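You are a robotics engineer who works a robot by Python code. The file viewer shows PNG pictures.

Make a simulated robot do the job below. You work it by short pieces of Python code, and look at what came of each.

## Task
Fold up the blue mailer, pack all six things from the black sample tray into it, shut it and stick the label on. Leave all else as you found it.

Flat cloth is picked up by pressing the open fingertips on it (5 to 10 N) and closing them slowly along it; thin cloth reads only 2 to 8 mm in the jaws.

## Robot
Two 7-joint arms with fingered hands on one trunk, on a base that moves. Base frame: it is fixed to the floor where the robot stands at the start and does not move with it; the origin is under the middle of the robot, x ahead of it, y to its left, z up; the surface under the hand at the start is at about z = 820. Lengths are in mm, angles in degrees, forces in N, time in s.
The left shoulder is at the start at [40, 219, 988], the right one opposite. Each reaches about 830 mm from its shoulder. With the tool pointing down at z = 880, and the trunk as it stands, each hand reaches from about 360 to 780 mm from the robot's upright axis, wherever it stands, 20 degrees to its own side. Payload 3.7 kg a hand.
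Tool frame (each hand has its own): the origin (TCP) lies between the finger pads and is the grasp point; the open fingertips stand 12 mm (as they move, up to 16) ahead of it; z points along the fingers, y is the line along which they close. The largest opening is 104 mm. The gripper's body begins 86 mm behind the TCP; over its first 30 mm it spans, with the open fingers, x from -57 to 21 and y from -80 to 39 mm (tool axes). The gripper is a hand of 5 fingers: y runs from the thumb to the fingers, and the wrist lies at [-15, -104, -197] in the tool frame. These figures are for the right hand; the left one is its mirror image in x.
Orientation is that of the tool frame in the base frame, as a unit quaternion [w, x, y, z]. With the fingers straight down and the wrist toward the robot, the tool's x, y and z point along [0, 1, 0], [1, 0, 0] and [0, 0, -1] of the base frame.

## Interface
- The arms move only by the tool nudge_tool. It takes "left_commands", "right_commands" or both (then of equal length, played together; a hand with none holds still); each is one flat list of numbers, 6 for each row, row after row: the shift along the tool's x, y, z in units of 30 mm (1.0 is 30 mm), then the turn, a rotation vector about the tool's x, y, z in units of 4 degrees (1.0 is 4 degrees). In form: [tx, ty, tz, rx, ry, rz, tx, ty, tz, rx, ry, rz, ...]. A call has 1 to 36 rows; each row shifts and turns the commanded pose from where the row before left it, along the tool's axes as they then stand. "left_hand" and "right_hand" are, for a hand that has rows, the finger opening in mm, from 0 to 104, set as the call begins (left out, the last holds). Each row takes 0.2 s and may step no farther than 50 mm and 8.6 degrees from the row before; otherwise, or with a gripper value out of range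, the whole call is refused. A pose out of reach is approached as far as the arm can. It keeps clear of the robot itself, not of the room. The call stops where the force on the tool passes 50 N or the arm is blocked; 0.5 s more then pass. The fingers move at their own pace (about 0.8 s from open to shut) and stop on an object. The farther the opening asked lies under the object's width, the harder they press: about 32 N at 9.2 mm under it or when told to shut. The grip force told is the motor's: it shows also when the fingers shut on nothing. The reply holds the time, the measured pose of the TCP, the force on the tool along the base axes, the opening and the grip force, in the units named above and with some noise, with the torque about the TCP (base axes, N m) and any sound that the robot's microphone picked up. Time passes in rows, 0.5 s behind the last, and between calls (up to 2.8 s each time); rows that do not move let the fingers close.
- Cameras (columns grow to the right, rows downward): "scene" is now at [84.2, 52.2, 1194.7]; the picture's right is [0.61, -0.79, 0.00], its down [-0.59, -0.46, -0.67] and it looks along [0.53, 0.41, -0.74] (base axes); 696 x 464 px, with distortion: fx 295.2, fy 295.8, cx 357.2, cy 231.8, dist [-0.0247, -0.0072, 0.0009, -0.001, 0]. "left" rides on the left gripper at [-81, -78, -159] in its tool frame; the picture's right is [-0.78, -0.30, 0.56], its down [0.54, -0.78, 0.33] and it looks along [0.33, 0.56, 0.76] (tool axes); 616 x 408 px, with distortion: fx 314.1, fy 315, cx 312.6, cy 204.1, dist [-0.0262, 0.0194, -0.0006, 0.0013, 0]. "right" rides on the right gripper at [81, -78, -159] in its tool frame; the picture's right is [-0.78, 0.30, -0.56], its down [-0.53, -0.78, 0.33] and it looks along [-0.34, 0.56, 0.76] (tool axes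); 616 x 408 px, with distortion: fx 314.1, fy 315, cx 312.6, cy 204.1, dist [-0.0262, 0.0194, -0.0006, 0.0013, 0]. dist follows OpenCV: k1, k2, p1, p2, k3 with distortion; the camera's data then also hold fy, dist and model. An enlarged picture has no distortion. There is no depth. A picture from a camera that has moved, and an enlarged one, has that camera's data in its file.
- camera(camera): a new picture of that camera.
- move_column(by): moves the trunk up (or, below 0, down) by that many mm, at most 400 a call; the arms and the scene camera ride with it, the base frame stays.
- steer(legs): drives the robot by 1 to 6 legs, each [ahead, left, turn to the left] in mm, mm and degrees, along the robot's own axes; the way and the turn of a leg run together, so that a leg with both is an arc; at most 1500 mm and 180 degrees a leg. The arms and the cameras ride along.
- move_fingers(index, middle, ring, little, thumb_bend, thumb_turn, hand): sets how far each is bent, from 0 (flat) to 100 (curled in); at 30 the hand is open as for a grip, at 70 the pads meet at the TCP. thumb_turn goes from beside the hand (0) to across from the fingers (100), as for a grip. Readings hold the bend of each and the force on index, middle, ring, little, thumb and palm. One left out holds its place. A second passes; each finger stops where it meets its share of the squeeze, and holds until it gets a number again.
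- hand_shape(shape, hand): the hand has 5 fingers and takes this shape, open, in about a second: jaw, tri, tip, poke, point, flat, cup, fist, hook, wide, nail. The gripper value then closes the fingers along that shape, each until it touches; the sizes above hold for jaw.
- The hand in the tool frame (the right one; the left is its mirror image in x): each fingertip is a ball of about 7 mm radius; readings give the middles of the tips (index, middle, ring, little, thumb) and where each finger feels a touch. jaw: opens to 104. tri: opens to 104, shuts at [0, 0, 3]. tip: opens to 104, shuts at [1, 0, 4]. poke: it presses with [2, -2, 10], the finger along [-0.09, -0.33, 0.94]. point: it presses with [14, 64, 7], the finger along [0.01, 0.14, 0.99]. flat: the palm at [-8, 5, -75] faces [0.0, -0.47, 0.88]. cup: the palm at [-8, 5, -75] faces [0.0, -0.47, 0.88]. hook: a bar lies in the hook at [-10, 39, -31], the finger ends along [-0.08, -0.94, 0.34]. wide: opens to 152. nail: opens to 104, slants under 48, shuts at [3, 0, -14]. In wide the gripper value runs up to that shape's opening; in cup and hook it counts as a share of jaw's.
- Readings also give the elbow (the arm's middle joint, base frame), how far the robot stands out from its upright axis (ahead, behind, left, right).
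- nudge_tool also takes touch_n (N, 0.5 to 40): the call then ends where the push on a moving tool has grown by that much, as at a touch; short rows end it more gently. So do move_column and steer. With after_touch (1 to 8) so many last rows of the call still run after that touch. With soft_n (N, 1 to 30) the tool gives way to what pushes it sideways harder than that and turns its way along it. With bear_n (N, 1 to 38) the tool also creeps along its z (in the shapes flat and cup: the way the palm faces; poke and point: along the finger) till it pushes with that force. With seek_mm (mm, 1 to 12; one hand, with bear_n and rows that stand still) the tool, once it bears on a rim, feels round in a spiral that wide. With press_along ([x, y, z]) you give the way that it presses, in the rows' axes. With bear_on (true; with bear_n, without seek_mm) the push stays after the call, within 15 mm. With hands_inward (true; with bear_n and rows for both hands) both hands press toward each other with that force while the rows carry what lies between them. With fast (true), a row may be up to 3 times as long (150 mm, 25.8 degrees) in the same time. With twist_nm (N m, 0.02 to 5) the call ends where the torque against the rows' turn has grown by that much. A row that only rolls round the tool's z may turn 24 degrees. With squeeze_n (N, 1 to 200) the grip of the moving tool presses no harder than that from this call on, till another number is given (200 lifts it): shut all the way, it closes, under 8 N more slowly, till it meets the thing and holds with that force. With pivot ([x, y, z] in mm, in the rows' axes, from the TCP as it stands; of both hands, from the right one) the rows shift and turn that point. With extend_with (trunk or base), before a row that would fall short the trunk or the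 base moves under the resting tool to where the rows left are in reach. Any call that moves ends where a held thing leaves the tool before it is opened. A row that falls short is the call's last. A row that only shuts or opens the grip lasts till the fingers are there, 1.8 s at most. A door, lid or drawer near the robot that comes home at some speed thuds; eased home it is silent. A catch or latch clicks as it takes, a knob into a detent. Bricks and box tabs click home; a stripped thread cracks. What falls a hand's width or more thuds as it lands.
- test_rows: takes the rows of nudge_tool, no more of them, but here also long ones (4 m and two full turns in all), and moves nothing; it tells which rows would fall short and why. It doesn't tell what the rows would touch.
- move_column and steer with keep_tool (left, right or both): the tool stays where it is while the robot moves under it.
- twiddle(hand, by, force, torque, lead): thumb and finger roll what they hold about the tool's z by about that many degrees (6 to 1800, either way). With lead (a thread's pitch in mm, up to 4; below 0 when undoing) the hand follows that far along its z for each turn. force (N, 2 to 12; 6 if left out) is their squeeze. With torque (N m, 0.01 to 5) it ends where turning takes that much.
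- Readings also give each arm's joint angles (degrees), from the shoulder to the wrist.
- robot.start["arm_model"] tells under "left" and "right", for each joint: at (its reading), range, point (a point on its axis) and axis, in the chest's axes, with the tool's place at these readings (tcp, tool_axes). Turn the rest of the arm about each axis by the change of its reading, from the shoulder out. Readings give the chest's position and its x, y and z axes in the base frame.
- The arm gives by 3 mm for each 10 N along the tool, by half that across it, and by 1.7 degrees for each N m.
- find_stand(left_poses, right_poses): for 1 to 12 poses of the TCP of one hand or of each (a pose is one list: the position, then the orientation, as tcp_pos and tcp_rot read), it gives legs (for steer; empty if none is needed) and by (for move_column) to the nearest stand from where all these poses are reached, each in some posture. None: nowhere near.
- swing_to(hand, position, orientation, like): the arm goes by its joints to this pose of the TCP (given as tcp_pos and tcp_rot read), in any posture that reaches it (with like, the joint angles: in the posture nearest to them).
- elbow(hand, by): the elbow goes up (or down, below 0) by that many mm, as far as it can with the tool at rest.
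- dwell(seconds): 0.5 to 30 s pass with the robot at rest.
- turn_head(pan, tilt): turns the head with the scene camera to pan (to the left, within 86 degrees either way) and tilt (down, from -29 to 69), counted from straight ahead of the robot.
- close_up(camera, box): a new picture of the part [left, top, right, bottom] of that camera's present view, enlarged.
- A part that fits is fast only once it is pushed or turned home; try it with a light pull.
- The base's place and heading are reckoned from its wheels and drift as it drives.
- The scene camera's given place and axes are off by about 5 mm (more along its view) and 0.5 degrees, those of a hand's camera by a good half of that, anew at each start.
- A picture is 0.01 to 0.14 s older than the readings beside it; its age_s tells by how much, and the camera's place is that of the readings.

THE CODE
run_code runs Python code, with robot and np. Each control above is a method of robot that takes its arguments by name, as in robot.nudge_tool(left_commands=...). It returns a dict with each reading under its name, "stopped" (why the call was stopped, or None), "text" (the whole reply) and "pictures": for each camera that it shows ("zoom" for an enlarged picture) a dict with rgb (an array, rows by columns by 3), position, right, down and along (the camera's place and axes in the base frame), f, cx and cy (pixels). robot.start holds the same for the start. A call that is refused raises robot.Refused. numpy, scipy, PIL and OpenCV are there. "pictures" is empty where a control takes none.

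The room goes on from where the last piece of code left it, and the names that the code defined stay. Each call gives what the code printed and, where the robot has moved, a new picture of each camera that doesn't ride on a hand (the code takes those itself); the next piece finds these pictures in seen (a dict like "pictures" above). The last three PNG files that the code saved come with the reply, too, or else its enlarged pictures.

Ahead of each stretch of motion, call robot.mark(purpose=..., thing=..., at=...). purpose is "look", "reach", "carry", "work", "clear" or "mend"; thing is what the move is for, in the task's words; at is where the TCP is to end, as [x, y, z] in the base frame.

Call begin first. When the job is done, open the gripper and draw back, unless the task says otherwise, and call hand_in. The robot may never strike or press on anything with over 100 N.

Request:
begin()

```text
The code runs in /workdir/runs/start0.
clock: 0.0
left_tcp_pos: [274.0, 326.9, 1005.1]
left_tcp_rot: [0.0, 0.706, 0.708, 0.0]
left_wrist_force: [-0.7, -0.8, 0.9]
left_moment: [0.03, -0.01, -0.01]
left_grip_width: 103.7
left_finger_force: 0.2
left_shape: jaw
left_bend: [30.0, 30.0, 30.0, 30.0, 30.0, 97.0]
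left_finger forces: [0.0, 0.0, 0.0, 0.1, 0.1, 0.0]
left_fingertips: [[-5.5, 58.6, 3.5], [10.6, 59.2, 3.8], [28.2, 59.6, 0.2], [43.7, 57.4, -18.9], [0.3, -59.0, 1.6]]
left_joint angles: [44.5, 101.4, 8.7, 133.5, 109.5, -93.8, 44.2]
left_elbow: [8.6, 530.4, 1045.7]
right_tcp_pos: [421.9, 53.5, 990.5]
right_tcp_rot: [0.0, 0.707, 0.707, 0.0]
right_wrist_force: [-0.8, 0.2, -0.1]
right_moment: [0.0, 0.0, 0.02]
right_grip_width: 103.3
right_finger_force: 0.1
right_shape: jaw
right_bend: [30.0, 30.0, 30.0, 30.0, 30.0, 97.0]
right_finger forces: [0.0, 0.0, 0.0, 0.0, 0.0, 0.0]
right_fingertips: [[5.6, 57.2, 2.2], [-11.2, 58.7, 3.7], [-28.0, 59.2, -0.6], [-42.8, 57.9, -18.4], [0.3, -60.1, 2.5]]
right_joint angles: [115.3, 9.2, -78.6, 99.0, -100.1, 101.0, -92.2]
right_elbow: [325.2, -252.0, 1127.9]
trunk travel left (down, up): [-225.0, 246.0]
robot x, y, heading: [1.4, 0.7, 0.2]
stands out: [498.0, 428.0, 605.0, 303.0]
chest position: [0.1, 1.8, 987.3]
chest axes: [[1.0, 0.0, -0.0002], [0.0, 1.0, -0.0019], [0.0002, 0.0019, 1.0]]
head pan, tilt: [37.9, 48.0]
at 0 s; pictures: scene
```

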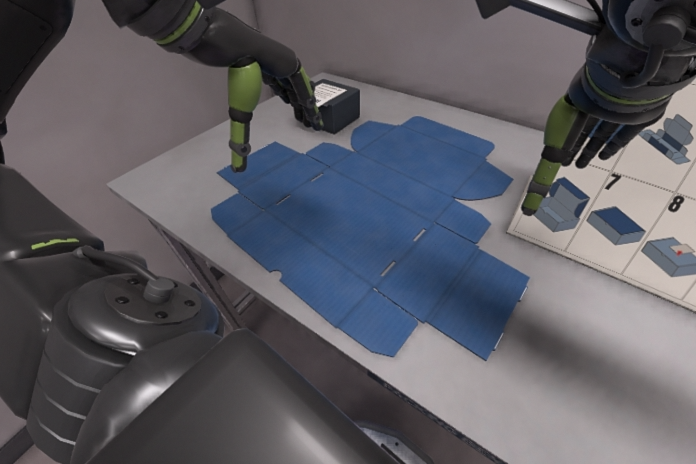

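```python
import numpy as np, json
from PIL import Image
print(robot.start.keys())
print(robot.start['arm_model'])
for k,v in robot.start['pictures']['scene'].items():
    if k!='rgb': print(k,v)
l=robot.camera(camera='left'); r=robot.camera(camera='right'); s=robot.camera(camera='scene')
print(l['text'])
Image.fromarray(l['pictures']['left']['rgb']).resize((1232,816),Image.LANCZOS).save('l.png')
Image.fromarray(r['pictures']['right']['rgb']).resize((1232,816),Image.LANCZOS).save('r.png')
Image.fromarray(s['pictures']['scene']['rgb']).resize((1392,928),Image.LANCZOS).save('s.png')
print([m for m in dir(robot) if not m.startswith('_')])
```

```text
dict_keys(['stopped', 'text', 'clock', 'left_tcp_pos', 'left_tcp_rot', 'left_wrist_force', 'left_moment', 'left_grip_width', 'left_finger_force', 'left_shape', 'left_bend', 'left_finger forces', 'left_fingertips', 'left_joint angles', 'left_elbow', 'right_tcp_pos', 'right_tcp_rot', 'right_wrist_force', 'right_moment', 'right_grip_width', 'right_finger_force', 'right_shape', 'right_bend', 'right_finger forces', 'right_fingertips', 'right_joint angles', 'right_elbow', 'trunk travel left (down, up)', 'robot x, y, heading', 'stands out', 'chest position', 'chest axes', 'head pan, tilt', 'pictures', 'arm_model'])
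{'left': {'at': [44.53, 101.45, 8.74, 133.49, 109.51, -93.76, 44.23], 'range': [[-66.0, 170.0], [-23.0, 147.0], [-147.0, 147.0], [2.0, 144.0], [-164.0, 164.0], [-115.0, 115.0], [-172.0, 172.0]], 'point': [[39.9, 148.7, 0.9], [39.9, 217.2, 1.0], [26.6, 310.5, 14.7], [7.7, 527.4, 62.5], [63.7, 475.9, 120.6], [169.5, 337.0, 216.5], [202.6, 337.1, 172.5]], 'axis': [[0.0, -1.0, -0.0019], [0.7128, -0.0013, 0.7014], [0.1392, -0.9798, -0.1433], [0.7877, 0.1973, -0.5836], [-0.5312, 0.6973, -0.4812], [-0.5571, -0.7154, -0.4216], [-0.6021, -0.0017, 0.7984]], 'slides': [False, False, False, False, False, False, False], 'tcp': [274.0, 322.5, 19.2], 'tool_axes': [[0.0003, 1.0, 0.0024], [1.0, -0.0003, 0.0003], [0.0003, 0.0024, -1.0]]}, 'right': {'at': [115.29, 9.15, -78.63, 99.02, -100.1, 100.97, -92.2], 'range': [[-66.0, 170.0], [-23.0, 147.0], [-147.0, 147.0], [2.0, 144.0], [-164.0, 164.0], [-115.0, 115.0], [-172.0, 172.0]], 'point': [[39.9, -152.5, 0.3], [39.9, -221.0, 0.2], [124.8, -236.3, 40.3], [324.1, -252.4, 138.9], [334.1, -160.7, 164.6], [317.4, 34.6, 200.0], [350.5, 34.7, 156.0]], 'axis': [[0.0, -1.0, -0.0019], [0.4274, 0.0017, -0.9041], [0.8926, -0.1599, 0.4216], [-0.4474, -0.1964, 0.8725], [-0.0839, 0.9805, 0.1777], [-0.7982, 0.0406, -0.6011], [0.6016, 0.0021, -0.7988]], 'slides': [False, False, False, False, False, False, False], 'tcp': [421.8, 50.1, 2.7], 'tool_axes': [[0.0006, 1.0, 0.003], [1.0, -0.0006, -0.0002], [-0.0002, 0.003, -1.0]]}}
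position [  84.2   52.2 1194.7]
right [ 0.6149 -0.7886  0.0014]
down [-0.5862 -0.4583 -0.6681]
along [ 0.5275  0.41   -0.7441]
f 295.2
cx 357.2
cy 231.8
fy 295.8
dist [-0.0247 -0.0072  0.0009 -0.001   0.    ]
model radial
age_s 0.029
taken
['Refused', 'start']
at 0 s; pictures: l.png, r.png, s.png
```

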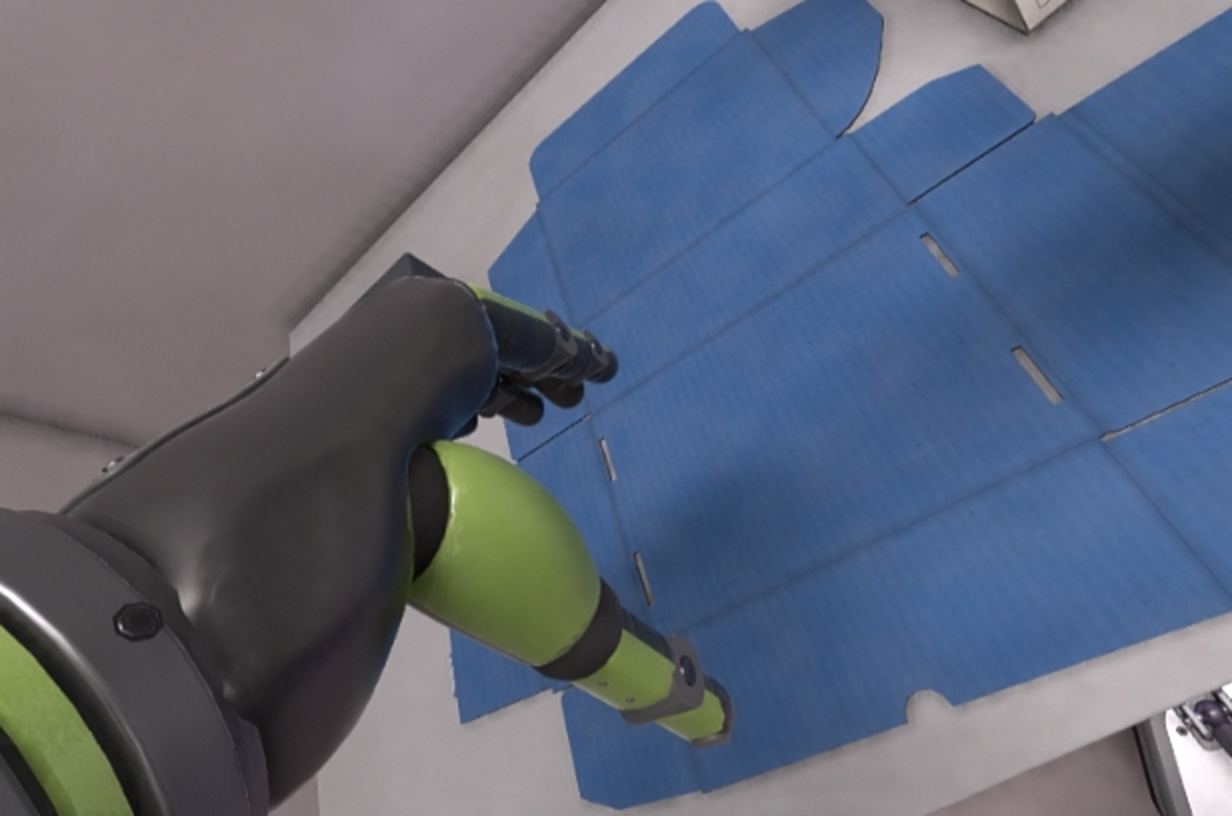

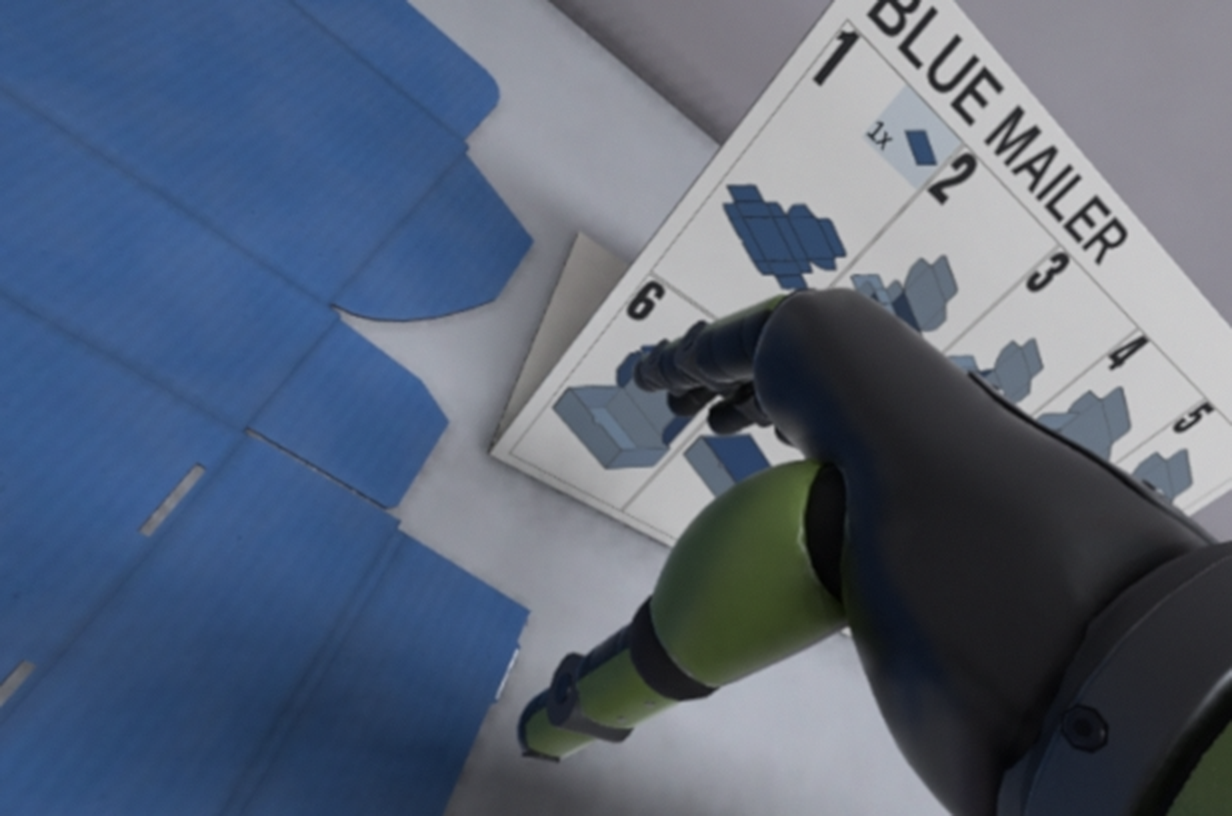

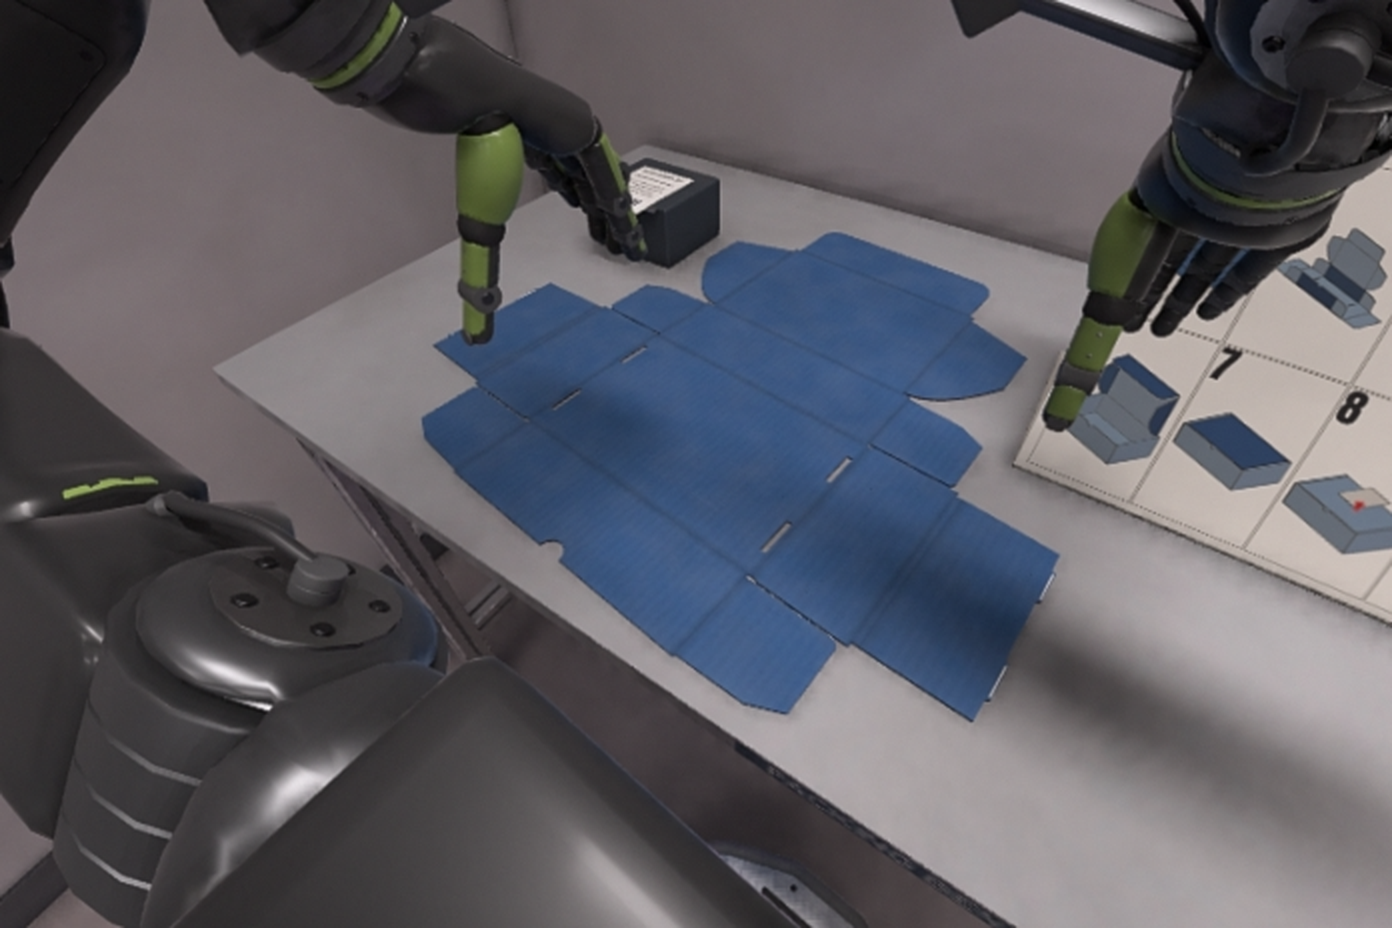

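```python
import cv2
from scipy.spatial.transform import Rotation as Rot
P0={'scene':s['pictures']['scene'],'left':l['pictures']['left'],'right':r['pictures']['right']}
def Kmat(p): return np.array([[p['f'],0,p['cx']],[0,p.get('fy',p['f']),p['cy']],[0,0,1.]])
def Dist(p):
    d=p.get('dist',None)
    return np.zeros(5) if d is None else np.array(d,float)
def ray(p,u,v):
    xy=cv2.undistortPoints(np.array([[[u,v]]],float),Kmat(p),Dist(p))[0,0]
    d=xy[0]*np.array(p['right'])+xy[1]*np.array(p['down'])+np.array(p['along'])
    return np.array(p['position'],float),d/np.linalg.norm(d)
def onz(p,u,v,z=820):
    o,d=ray(p,u,v); return o+d*(z-o[2])/d[2]
def proj(p,X):
    X=np.atleast_2d(np.array(X,float))-np.array(p['position'])
    C=np.stack([X@np.array(p['right']),X@np.array(p['down']),X@np.array(p['along'])],1)
    uv,_=cv2.projectPoints(C,np.zeros(3),np.zeros(3),Kmat(p),Dist(p))
    return uv[:,0,:]
def tri(obs):
    A=np.zeros((3,3));b=np.zeros(3)
    for p,u,v in obs:
        o,d=ray(p,u,v);M=np.eye(3)-np.outer(d,d);A+=M;b+=M@o
    X=np.linalg.solve(A,b)
    return X,[float(np.linalg.norm(np.cross(X-ray(p,u,v)[0],ray(p,u,v)[1]))) for p,u,v in obs]
def ortho(p,x0,x1,y0,y1,z=821,sc=2.0,grid=50):
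    # image: up = +x, left = +y
    H=int((x1-x0)*sc);W=int((y1-y0)*sc)
    xs=x1-(np.arange(H)+.5)/sc; ys=y1-(np.arange(W)+.5)/sc
    XX,YY=np.meshgrid(xs,ys,indexing='ij')
    X=np.stack([XX.ravel(),YY.ravel(),np.full(XX.size,z)],1)-np.array(p['position'])
    C=np.stack([X@np.array(p['right']),X@np.array(p['down']),X@np.array(p['along'])],1)
    x=C[:,0]/C[:,2];y=C[:,1]/C[:,2];r2=x*x+y*y;k=Dist(p)
    rad=1+k[0]*r2+k[1]*r2**2+k[4]*r2**3
    xd=x*rad+2*k[2]*x*y+k[3]*(r2+2*x*x); yd=y*rad+k[2]*(r2+2*y*y)+2*k[3]*x*y
    K=Kmat(p);u=K[0,0]*xd+K[0,2];v=K[1,1]*yd+K[1,2]
    bad=(C[:,2]<=0)|(r2>3.5);u[bad]=-10
    im=cv2.remap(np.ascontiguousarray(p['rgb']),u.reshape(H,W).astype('f4'),v.reshape(H,W).astype('f4'),cv2.INTER_CUBIC)
    if grid:
        for gx in np.arange(np.ceil(x0/grid)*grid,x1,grid):
            rr=int((x1-gx)*sc); cv2.line(im,(0,rr),(12,rr),(255,255,0),1); cv2.putText(im,str(int(gx)),(14,rr+4),0,.4,(255,255,0),1)
            for gy in np.arange(np.ceil(y0/grid)*grid,y1,grid):
                cv2.drawMarker(im,(int((y1-gy)*sc),rr),(255,255,0),cv2.MARKER_CROSS,6,1)
        for gy in np.arange(np.ceil(y0/grid)*grid,y1,grid):
            cc=int((y1-gy)*sc); cv2.putText(im,str(int(gy)),(cc-12,12),0,.4,(255,255,0),1)
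    return im
def sv(im,name,sc=1):
    I=Image.fromarray(im)
    if sc!=1: I=I.resize((int(I.width*sc),int(I.height*sc)),Image.LANCZOS)
    I.save(name)
sv(ortho(P0['scene'],150,650,0,700),'o1.png')
z=robot.close_up(camera='right',box=[230,0,616,300]); sv(z['pictures']['zoom']['rgb'],'z1.png',1.5)
print(z['pictures']['zoom']['rgb'].shape, {k:v for k,v in z['pictures']['zoom'].items() if k!='rgb'})
z=robot.close_up(camera='scene',box=[500,90,696,320]); sv(z['pictures']['zoom']['rgb'],'z2.png',1.5)
```

```text
(411, 616, 3) {'position': array([ 345.3,  134.4, 1148. ]), 'right': array([ 0.2952, -0.7763,  0.557 ]), 'down': array([-0.7776, -0.5339, -0.3321]), 'along': array([ 0.5552, -0.3351, -0.7612]), 'f': 428.0, 'cx': 182.8, 'cy': 279.4, 'age_s': 0.045}
at 0 s; pictures: o1.png, z1.png, z2.png
```

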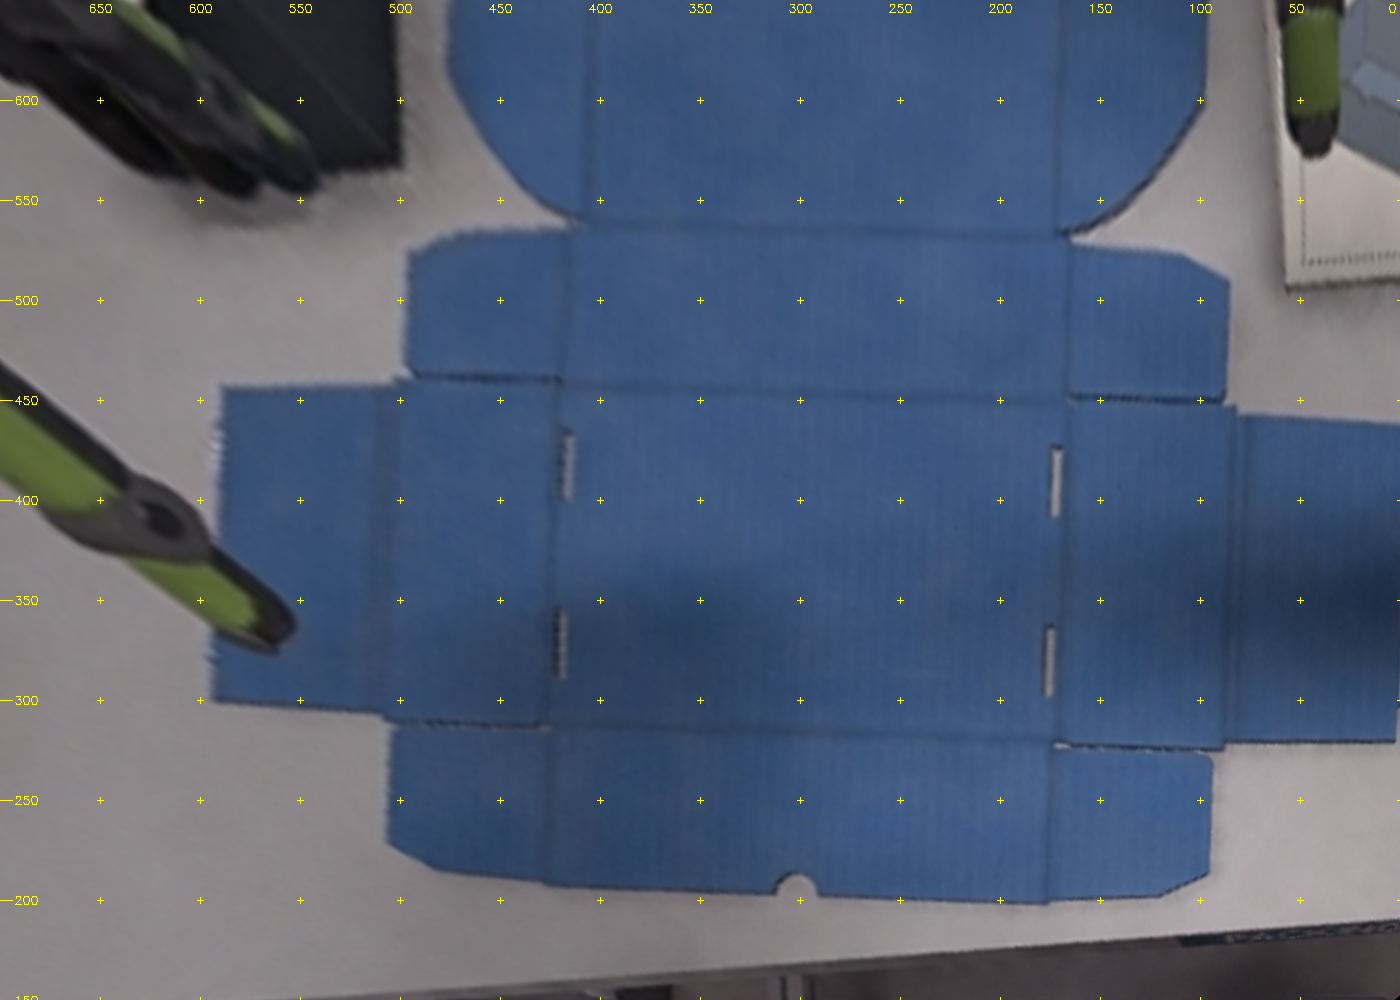

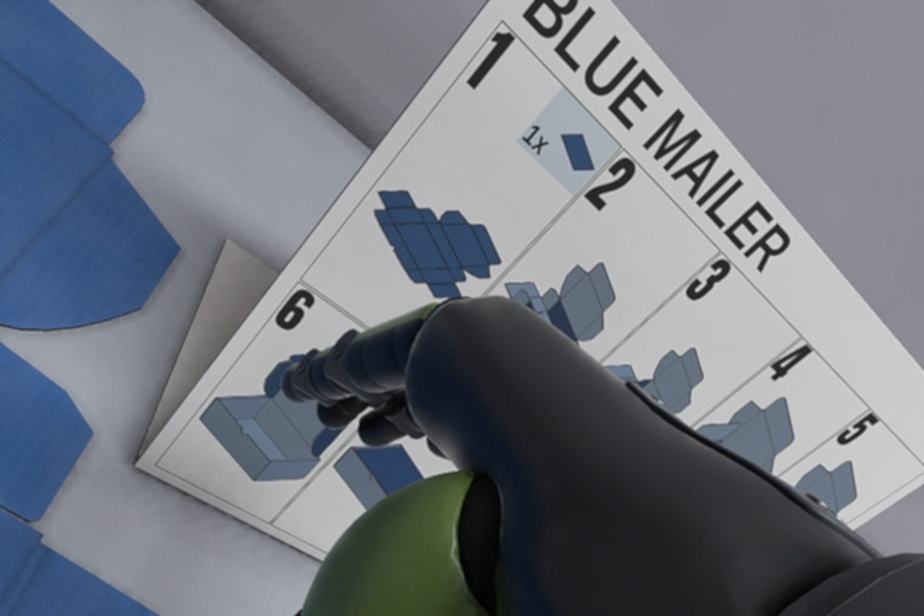

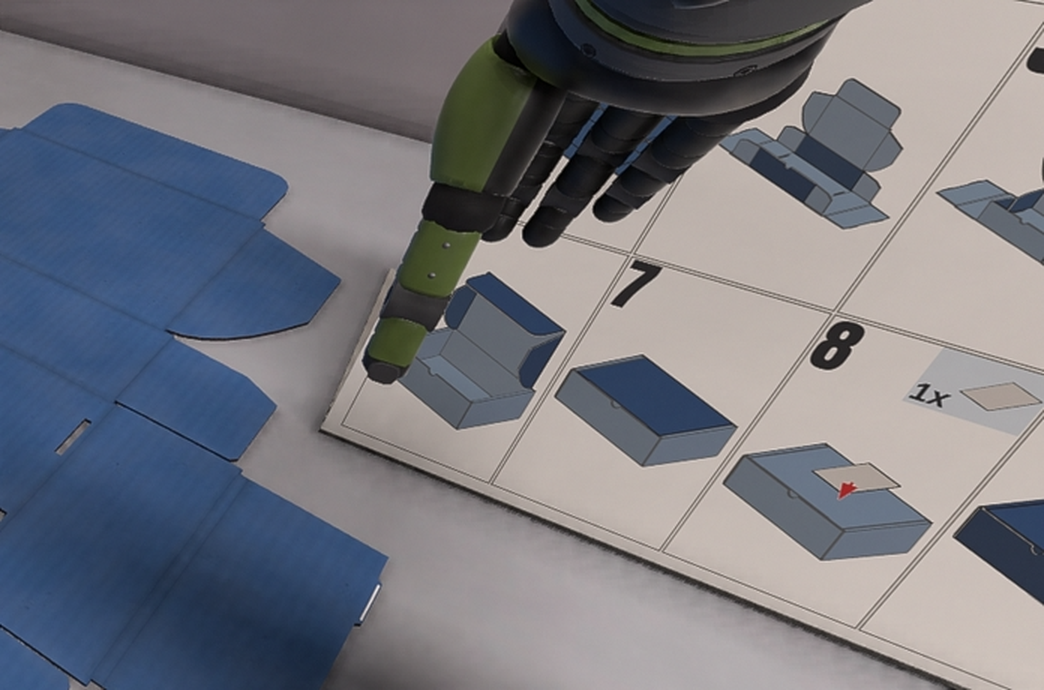

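```python
robot.mark(purpose='look',thing='the card and the black sample tray',at=[421.9,53.5,990.5])
r=robot.turn_head(pan=-20,tilt=42)
print(r['text'])
s=robot.camera(camera='scene'); P1=s['pictures']['scene']
sv(P1['rgb'],'s.png',2)
```

```text
clock: 1.7
left_tcp_pos: [273.8, 326.8, 1005.0]
left_tcp_rot: [0.0, 0.706, 0.708, 0.0]
left_wrist_force: [0.2, -1.2, 0.2]
left_moment: [-0.02, 0.03, -0.01]
left_grip_width: 103.7
left_finger_force: 0.1
left_shape: jaw
left_bend: [30.0, 30.0, 30.0, 30.0, 30.0, 97.0]
left_finger forces: [0.0, 0.0, 0.1, 0.0, 0.1, 0.0]
left_fingertips: [[-5.5, 58.6, 3.5], [10.6, 59.2, 3.8], [28.2, 59.6, 0.2], [43.7, 57.4, -18.9], [0.3, -59.0, 1.6]]
left_joint angles: [44.7, 101.3, 8.6, 133.5, 109.5, -93.9, 44.3]
left_elbow: [6.0, 528.2, 1048.7]
right_tcp_pos: [421.8, 53.1, 990.8]
right_tcp_rot: [0.0, 0.707, 0.707, -0.001]
right_wrist_force: [-0.8, 0.0, 0.3]
right_moment: [-0.03, -0.03, 0.0]
right_grip_width: 103.3
right_finger_force: 0.1
right_shape: jaw
right_bend: [30.0, 30.0, 30.0, 30.0, 30.0, 97.0]
right_finger forces: [0.0, 0.1, 0.1, 0.0, 0.0, 0.1]
right_fingertips: [[5.6, 57.2, 2.2], [-11.2, 58.7, 3.7], [-28.0, 59.2, -0.6], [-42.8, 57.9, -18.4], [0.3, -60.1, 2.5]]
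right_joint angles: [115.3, 9.2, -78.6, 99.0, -100.1, 101.0, -92.3]
right_elbow: [325.2, -252.0, 1127.9]
trunk travel left (down, up): [-225.0, 246.0]
robot x, y, heading: [1.4, 0.7, 0.2]
stands out: [498.0, 428.0, 605.0, 303.0]
chest position: [0.1, 1.7, 987.3]
chest axes: [[1.0, 0.0, -0.0002], [0.0, 1.0, -0.0019], [0.0002, 0.0019, 1.0]]
head pan, tilt: [-19.9, 42.0]
at 2 s; pictures: scene, s.png
```

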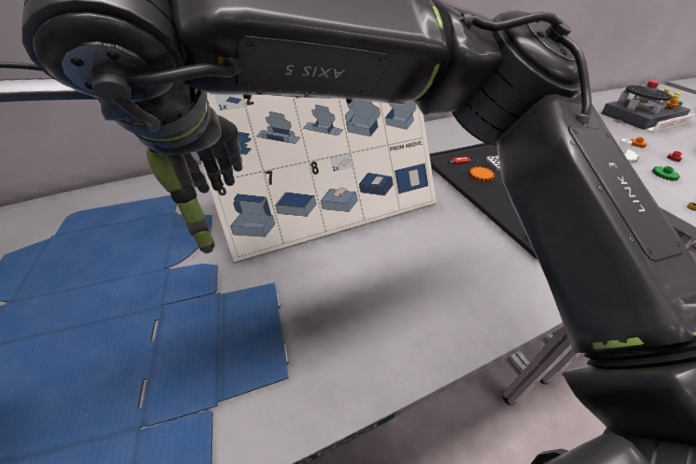

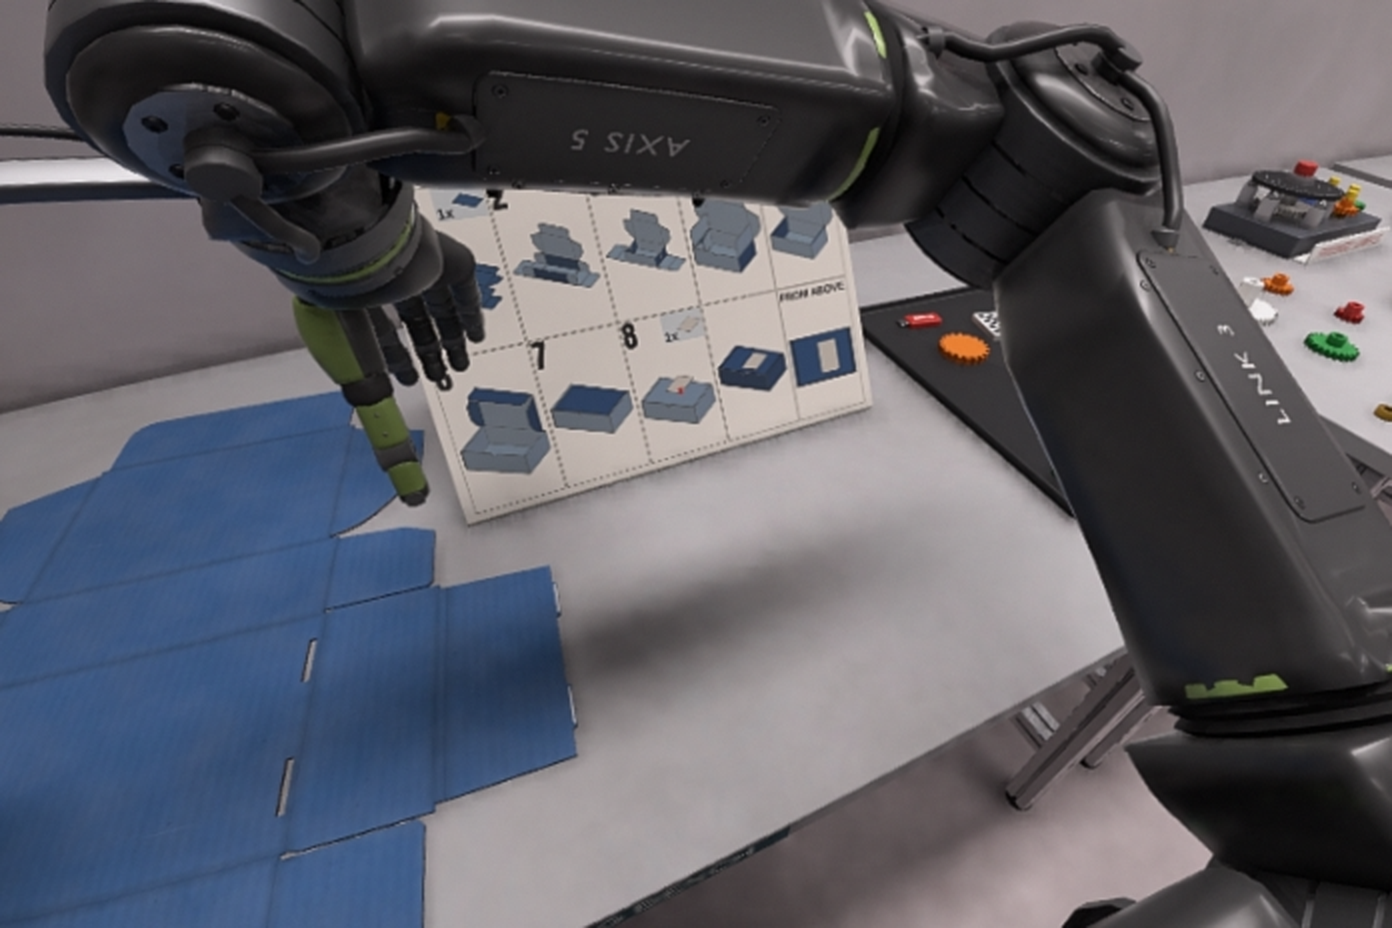

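```python
z=robot.close_up(camera='scene',box=[240,85,360,165]); sv(z['pictures']['zoom']['rgb'],'z1.png',2)
z=robot.close_up(camera='scene',box=[320,85,440,165]); sv(z['pictures']['zoom']['rgb'],'z2.png',2)
z=robot.close_up(camera='scene',box=[310,135,440,222]); sv(z['pictures']['zoom']['rgb'],'z3.png',2)
```

```text
at 2 s; pictures: z1.png, z2.png, z3.png
```

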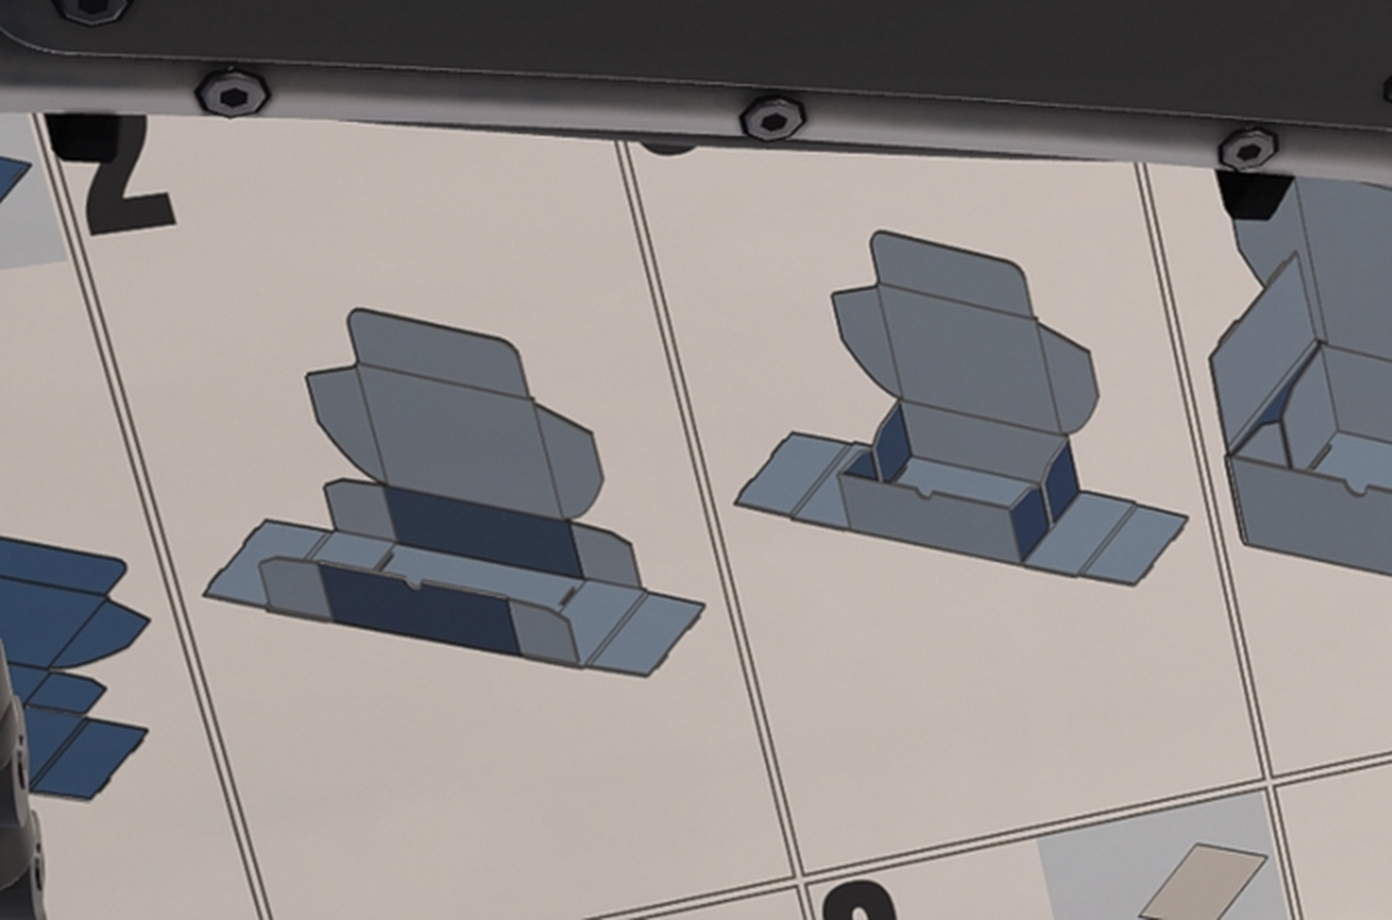

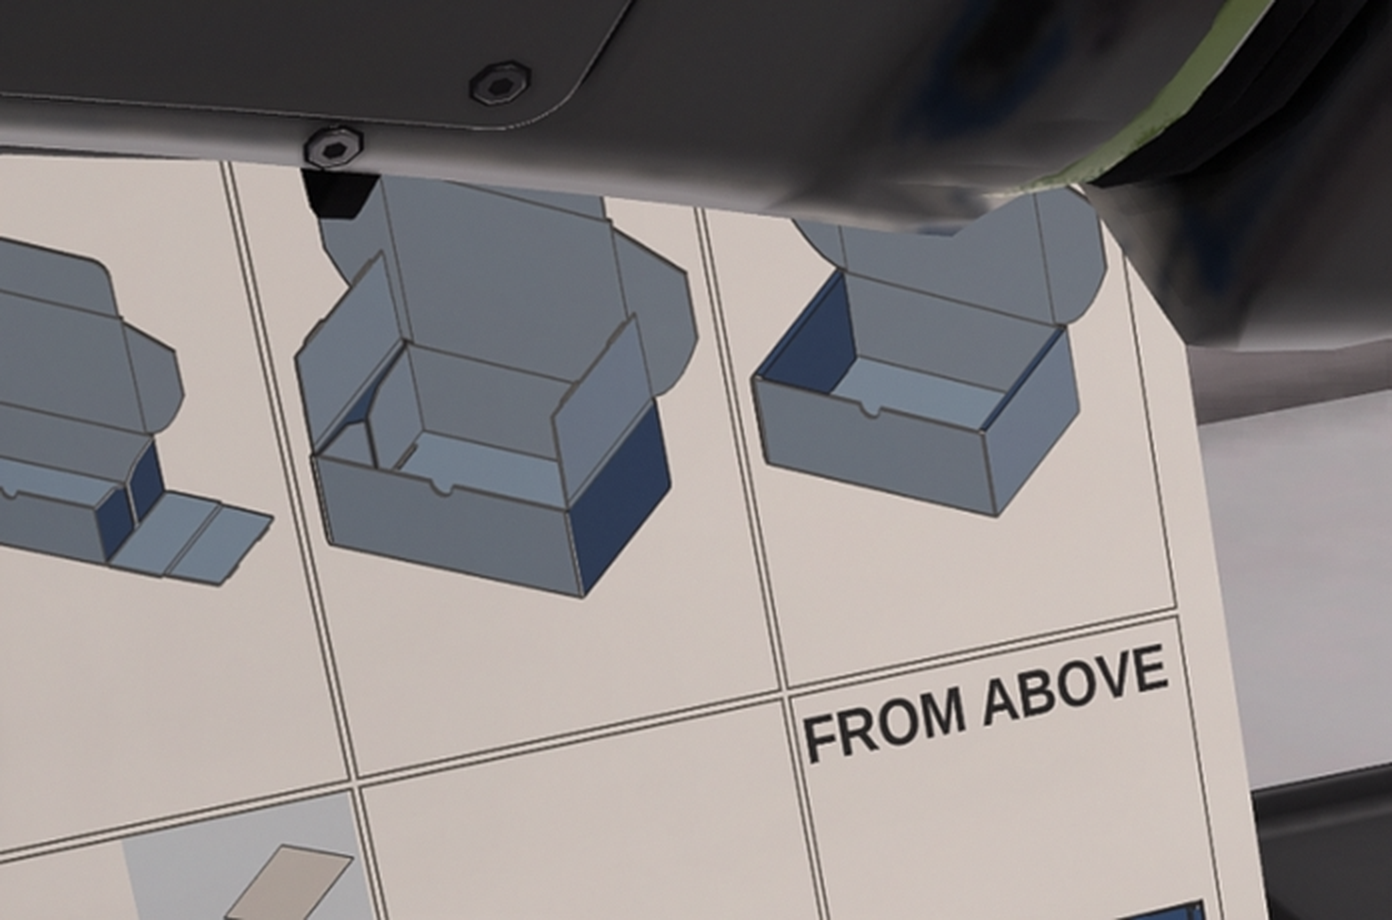

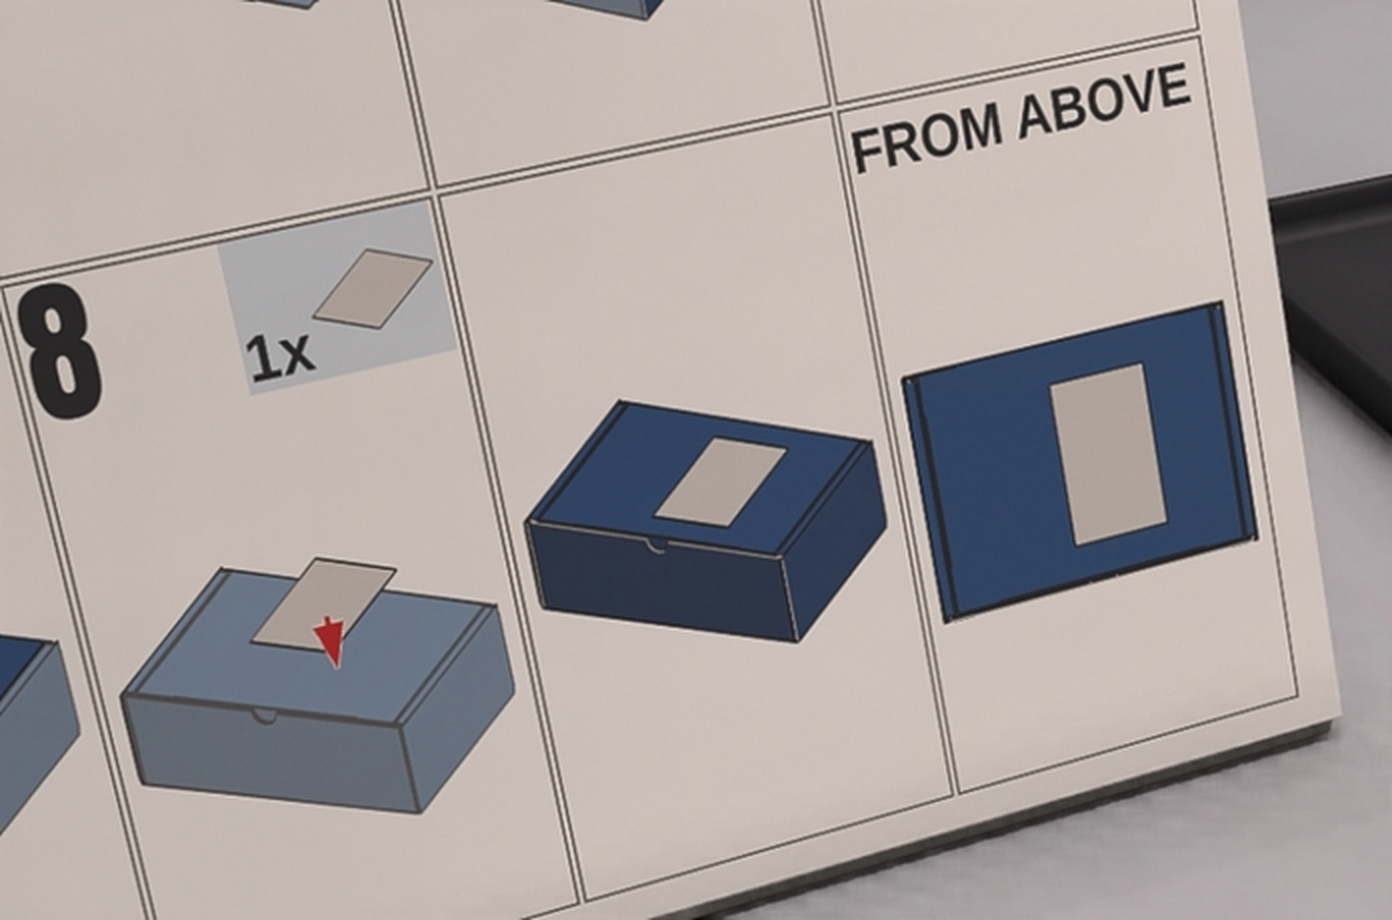

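```python
z=robot.close_up(camera='scene',box=[215,165,335,245]); sv(z['pictures']['zoom']['rgb'],'z1.png',2)
z=robot.close_up(camera='scene',box=[420,130,540,210]); sv(z['pictures']['zoom']['rgb'],'z2.png',2)
sv(ortho(P1,100,900,-900,400,sc=1),'o1.png')
```

```text
at 2 s; pictures: z1.png, z2.png, o1.png
```

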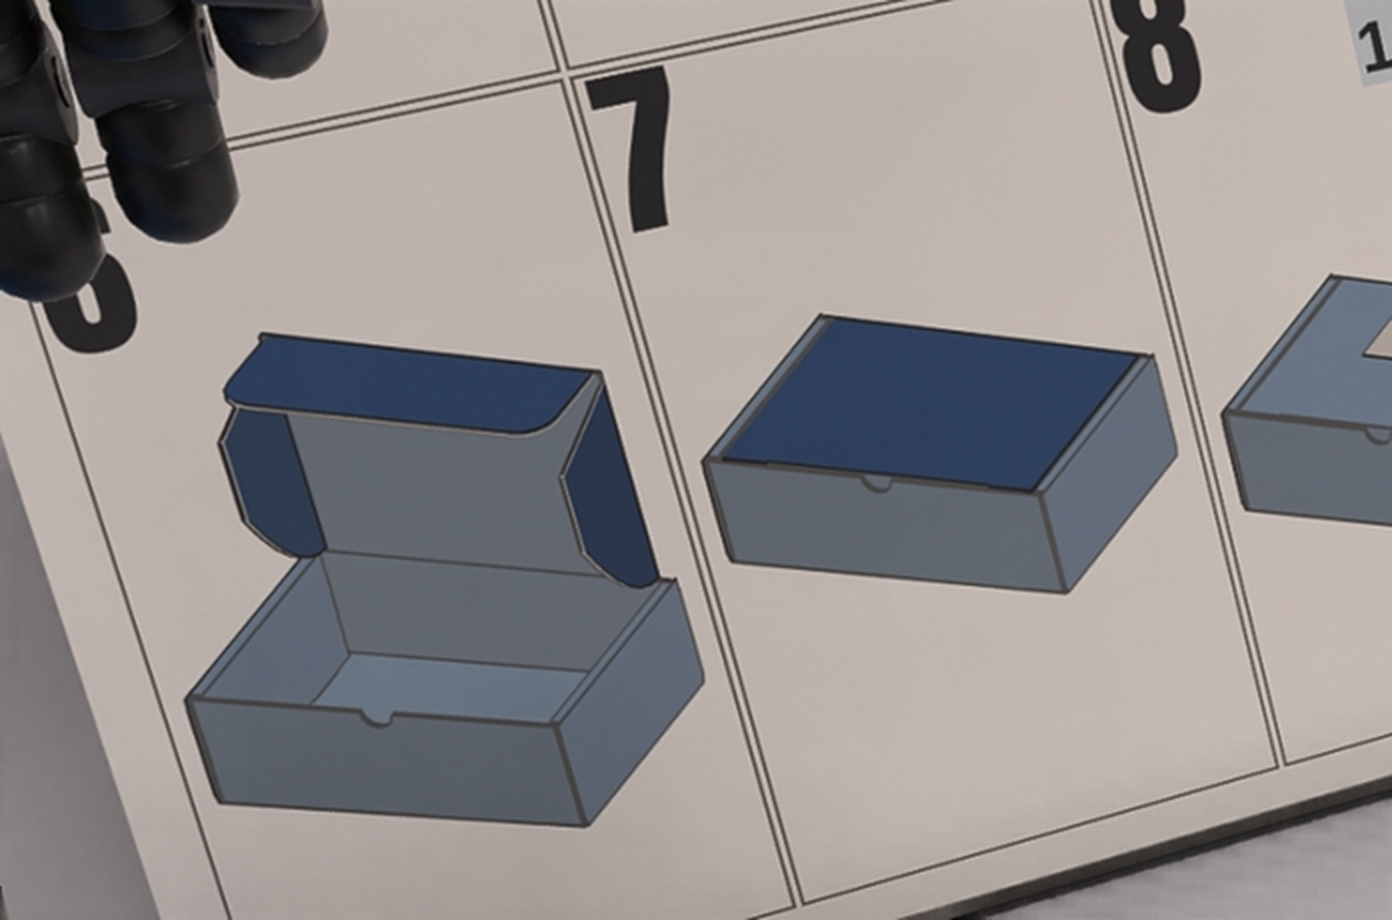

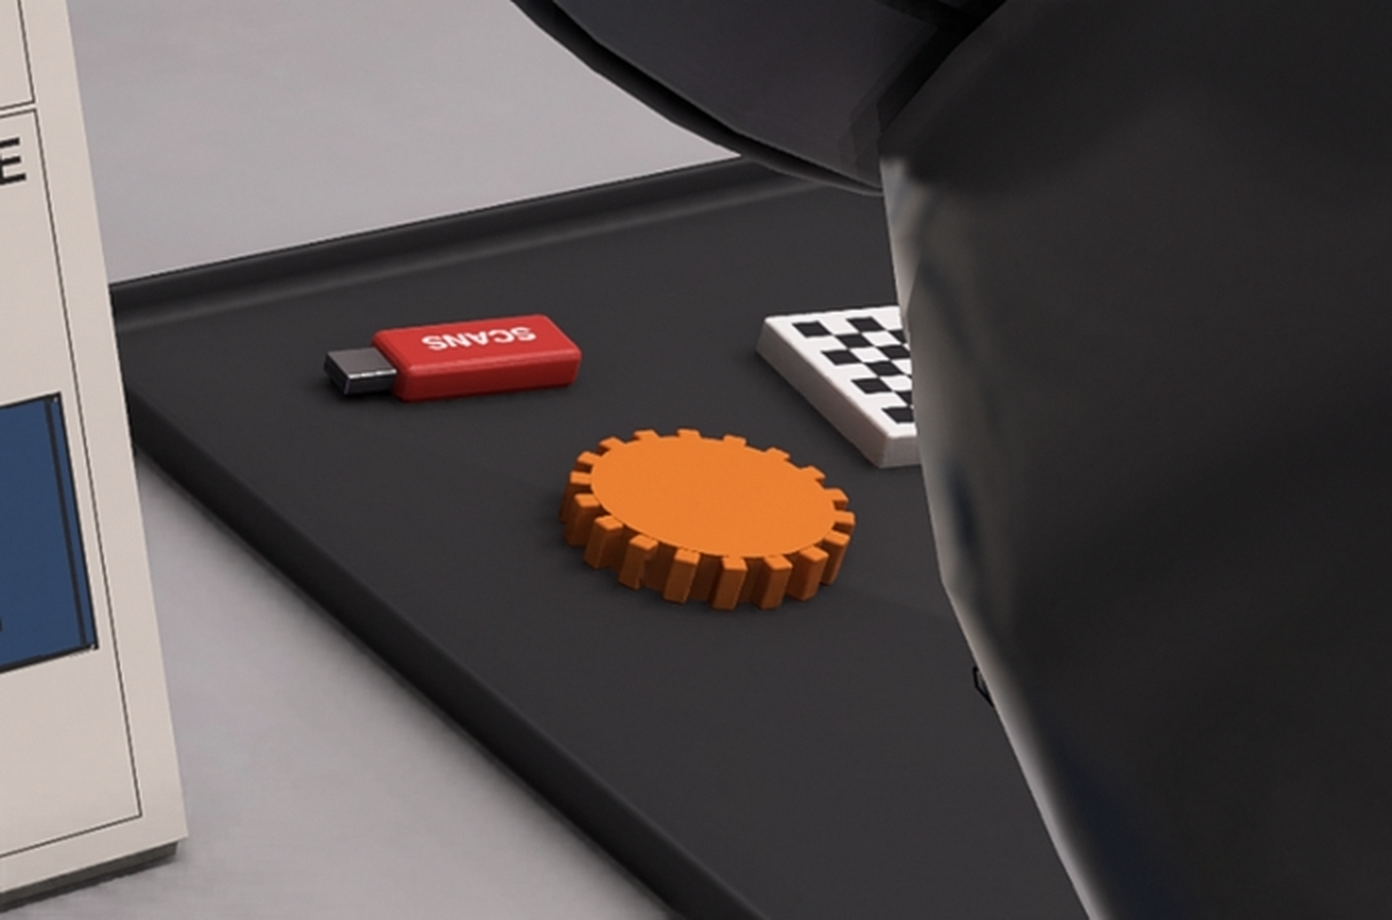

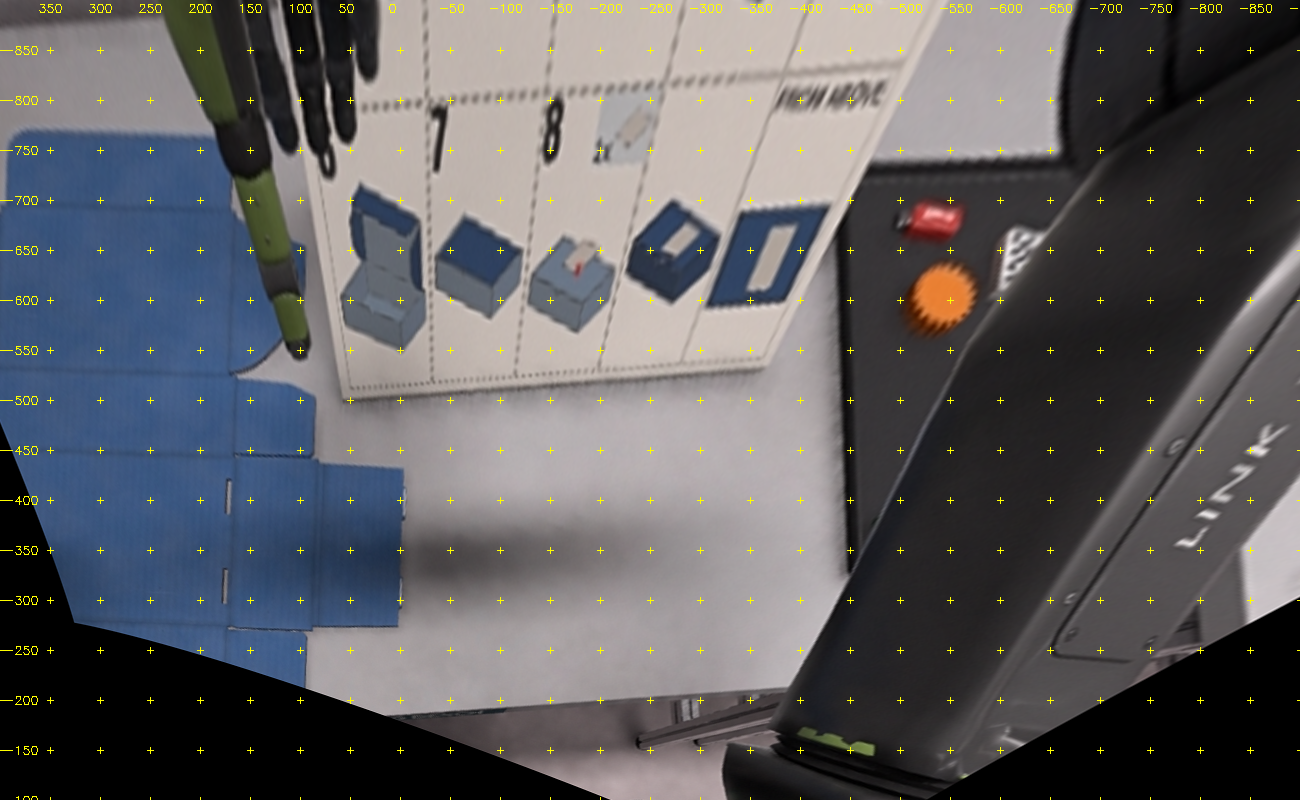

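```python
z=robot.close_up(camera='scene',box=[200,270,320,400]); sv(z['pictures']['zoom']['rgb'],'z1.png',2)
z=robot.close_up(camera='right',box=[160,200,310,350]); sv(z['pictures']['zoom']['rgb'],'z2.png',2)
z=robot.close_up(camera='left',box=[400,300,550,400]); sv(z['pictures']['zoom']['rgb'],'z3.png',2)
```

```text
at 2 s; pictures: z1.png, z2.png, z3.png
```

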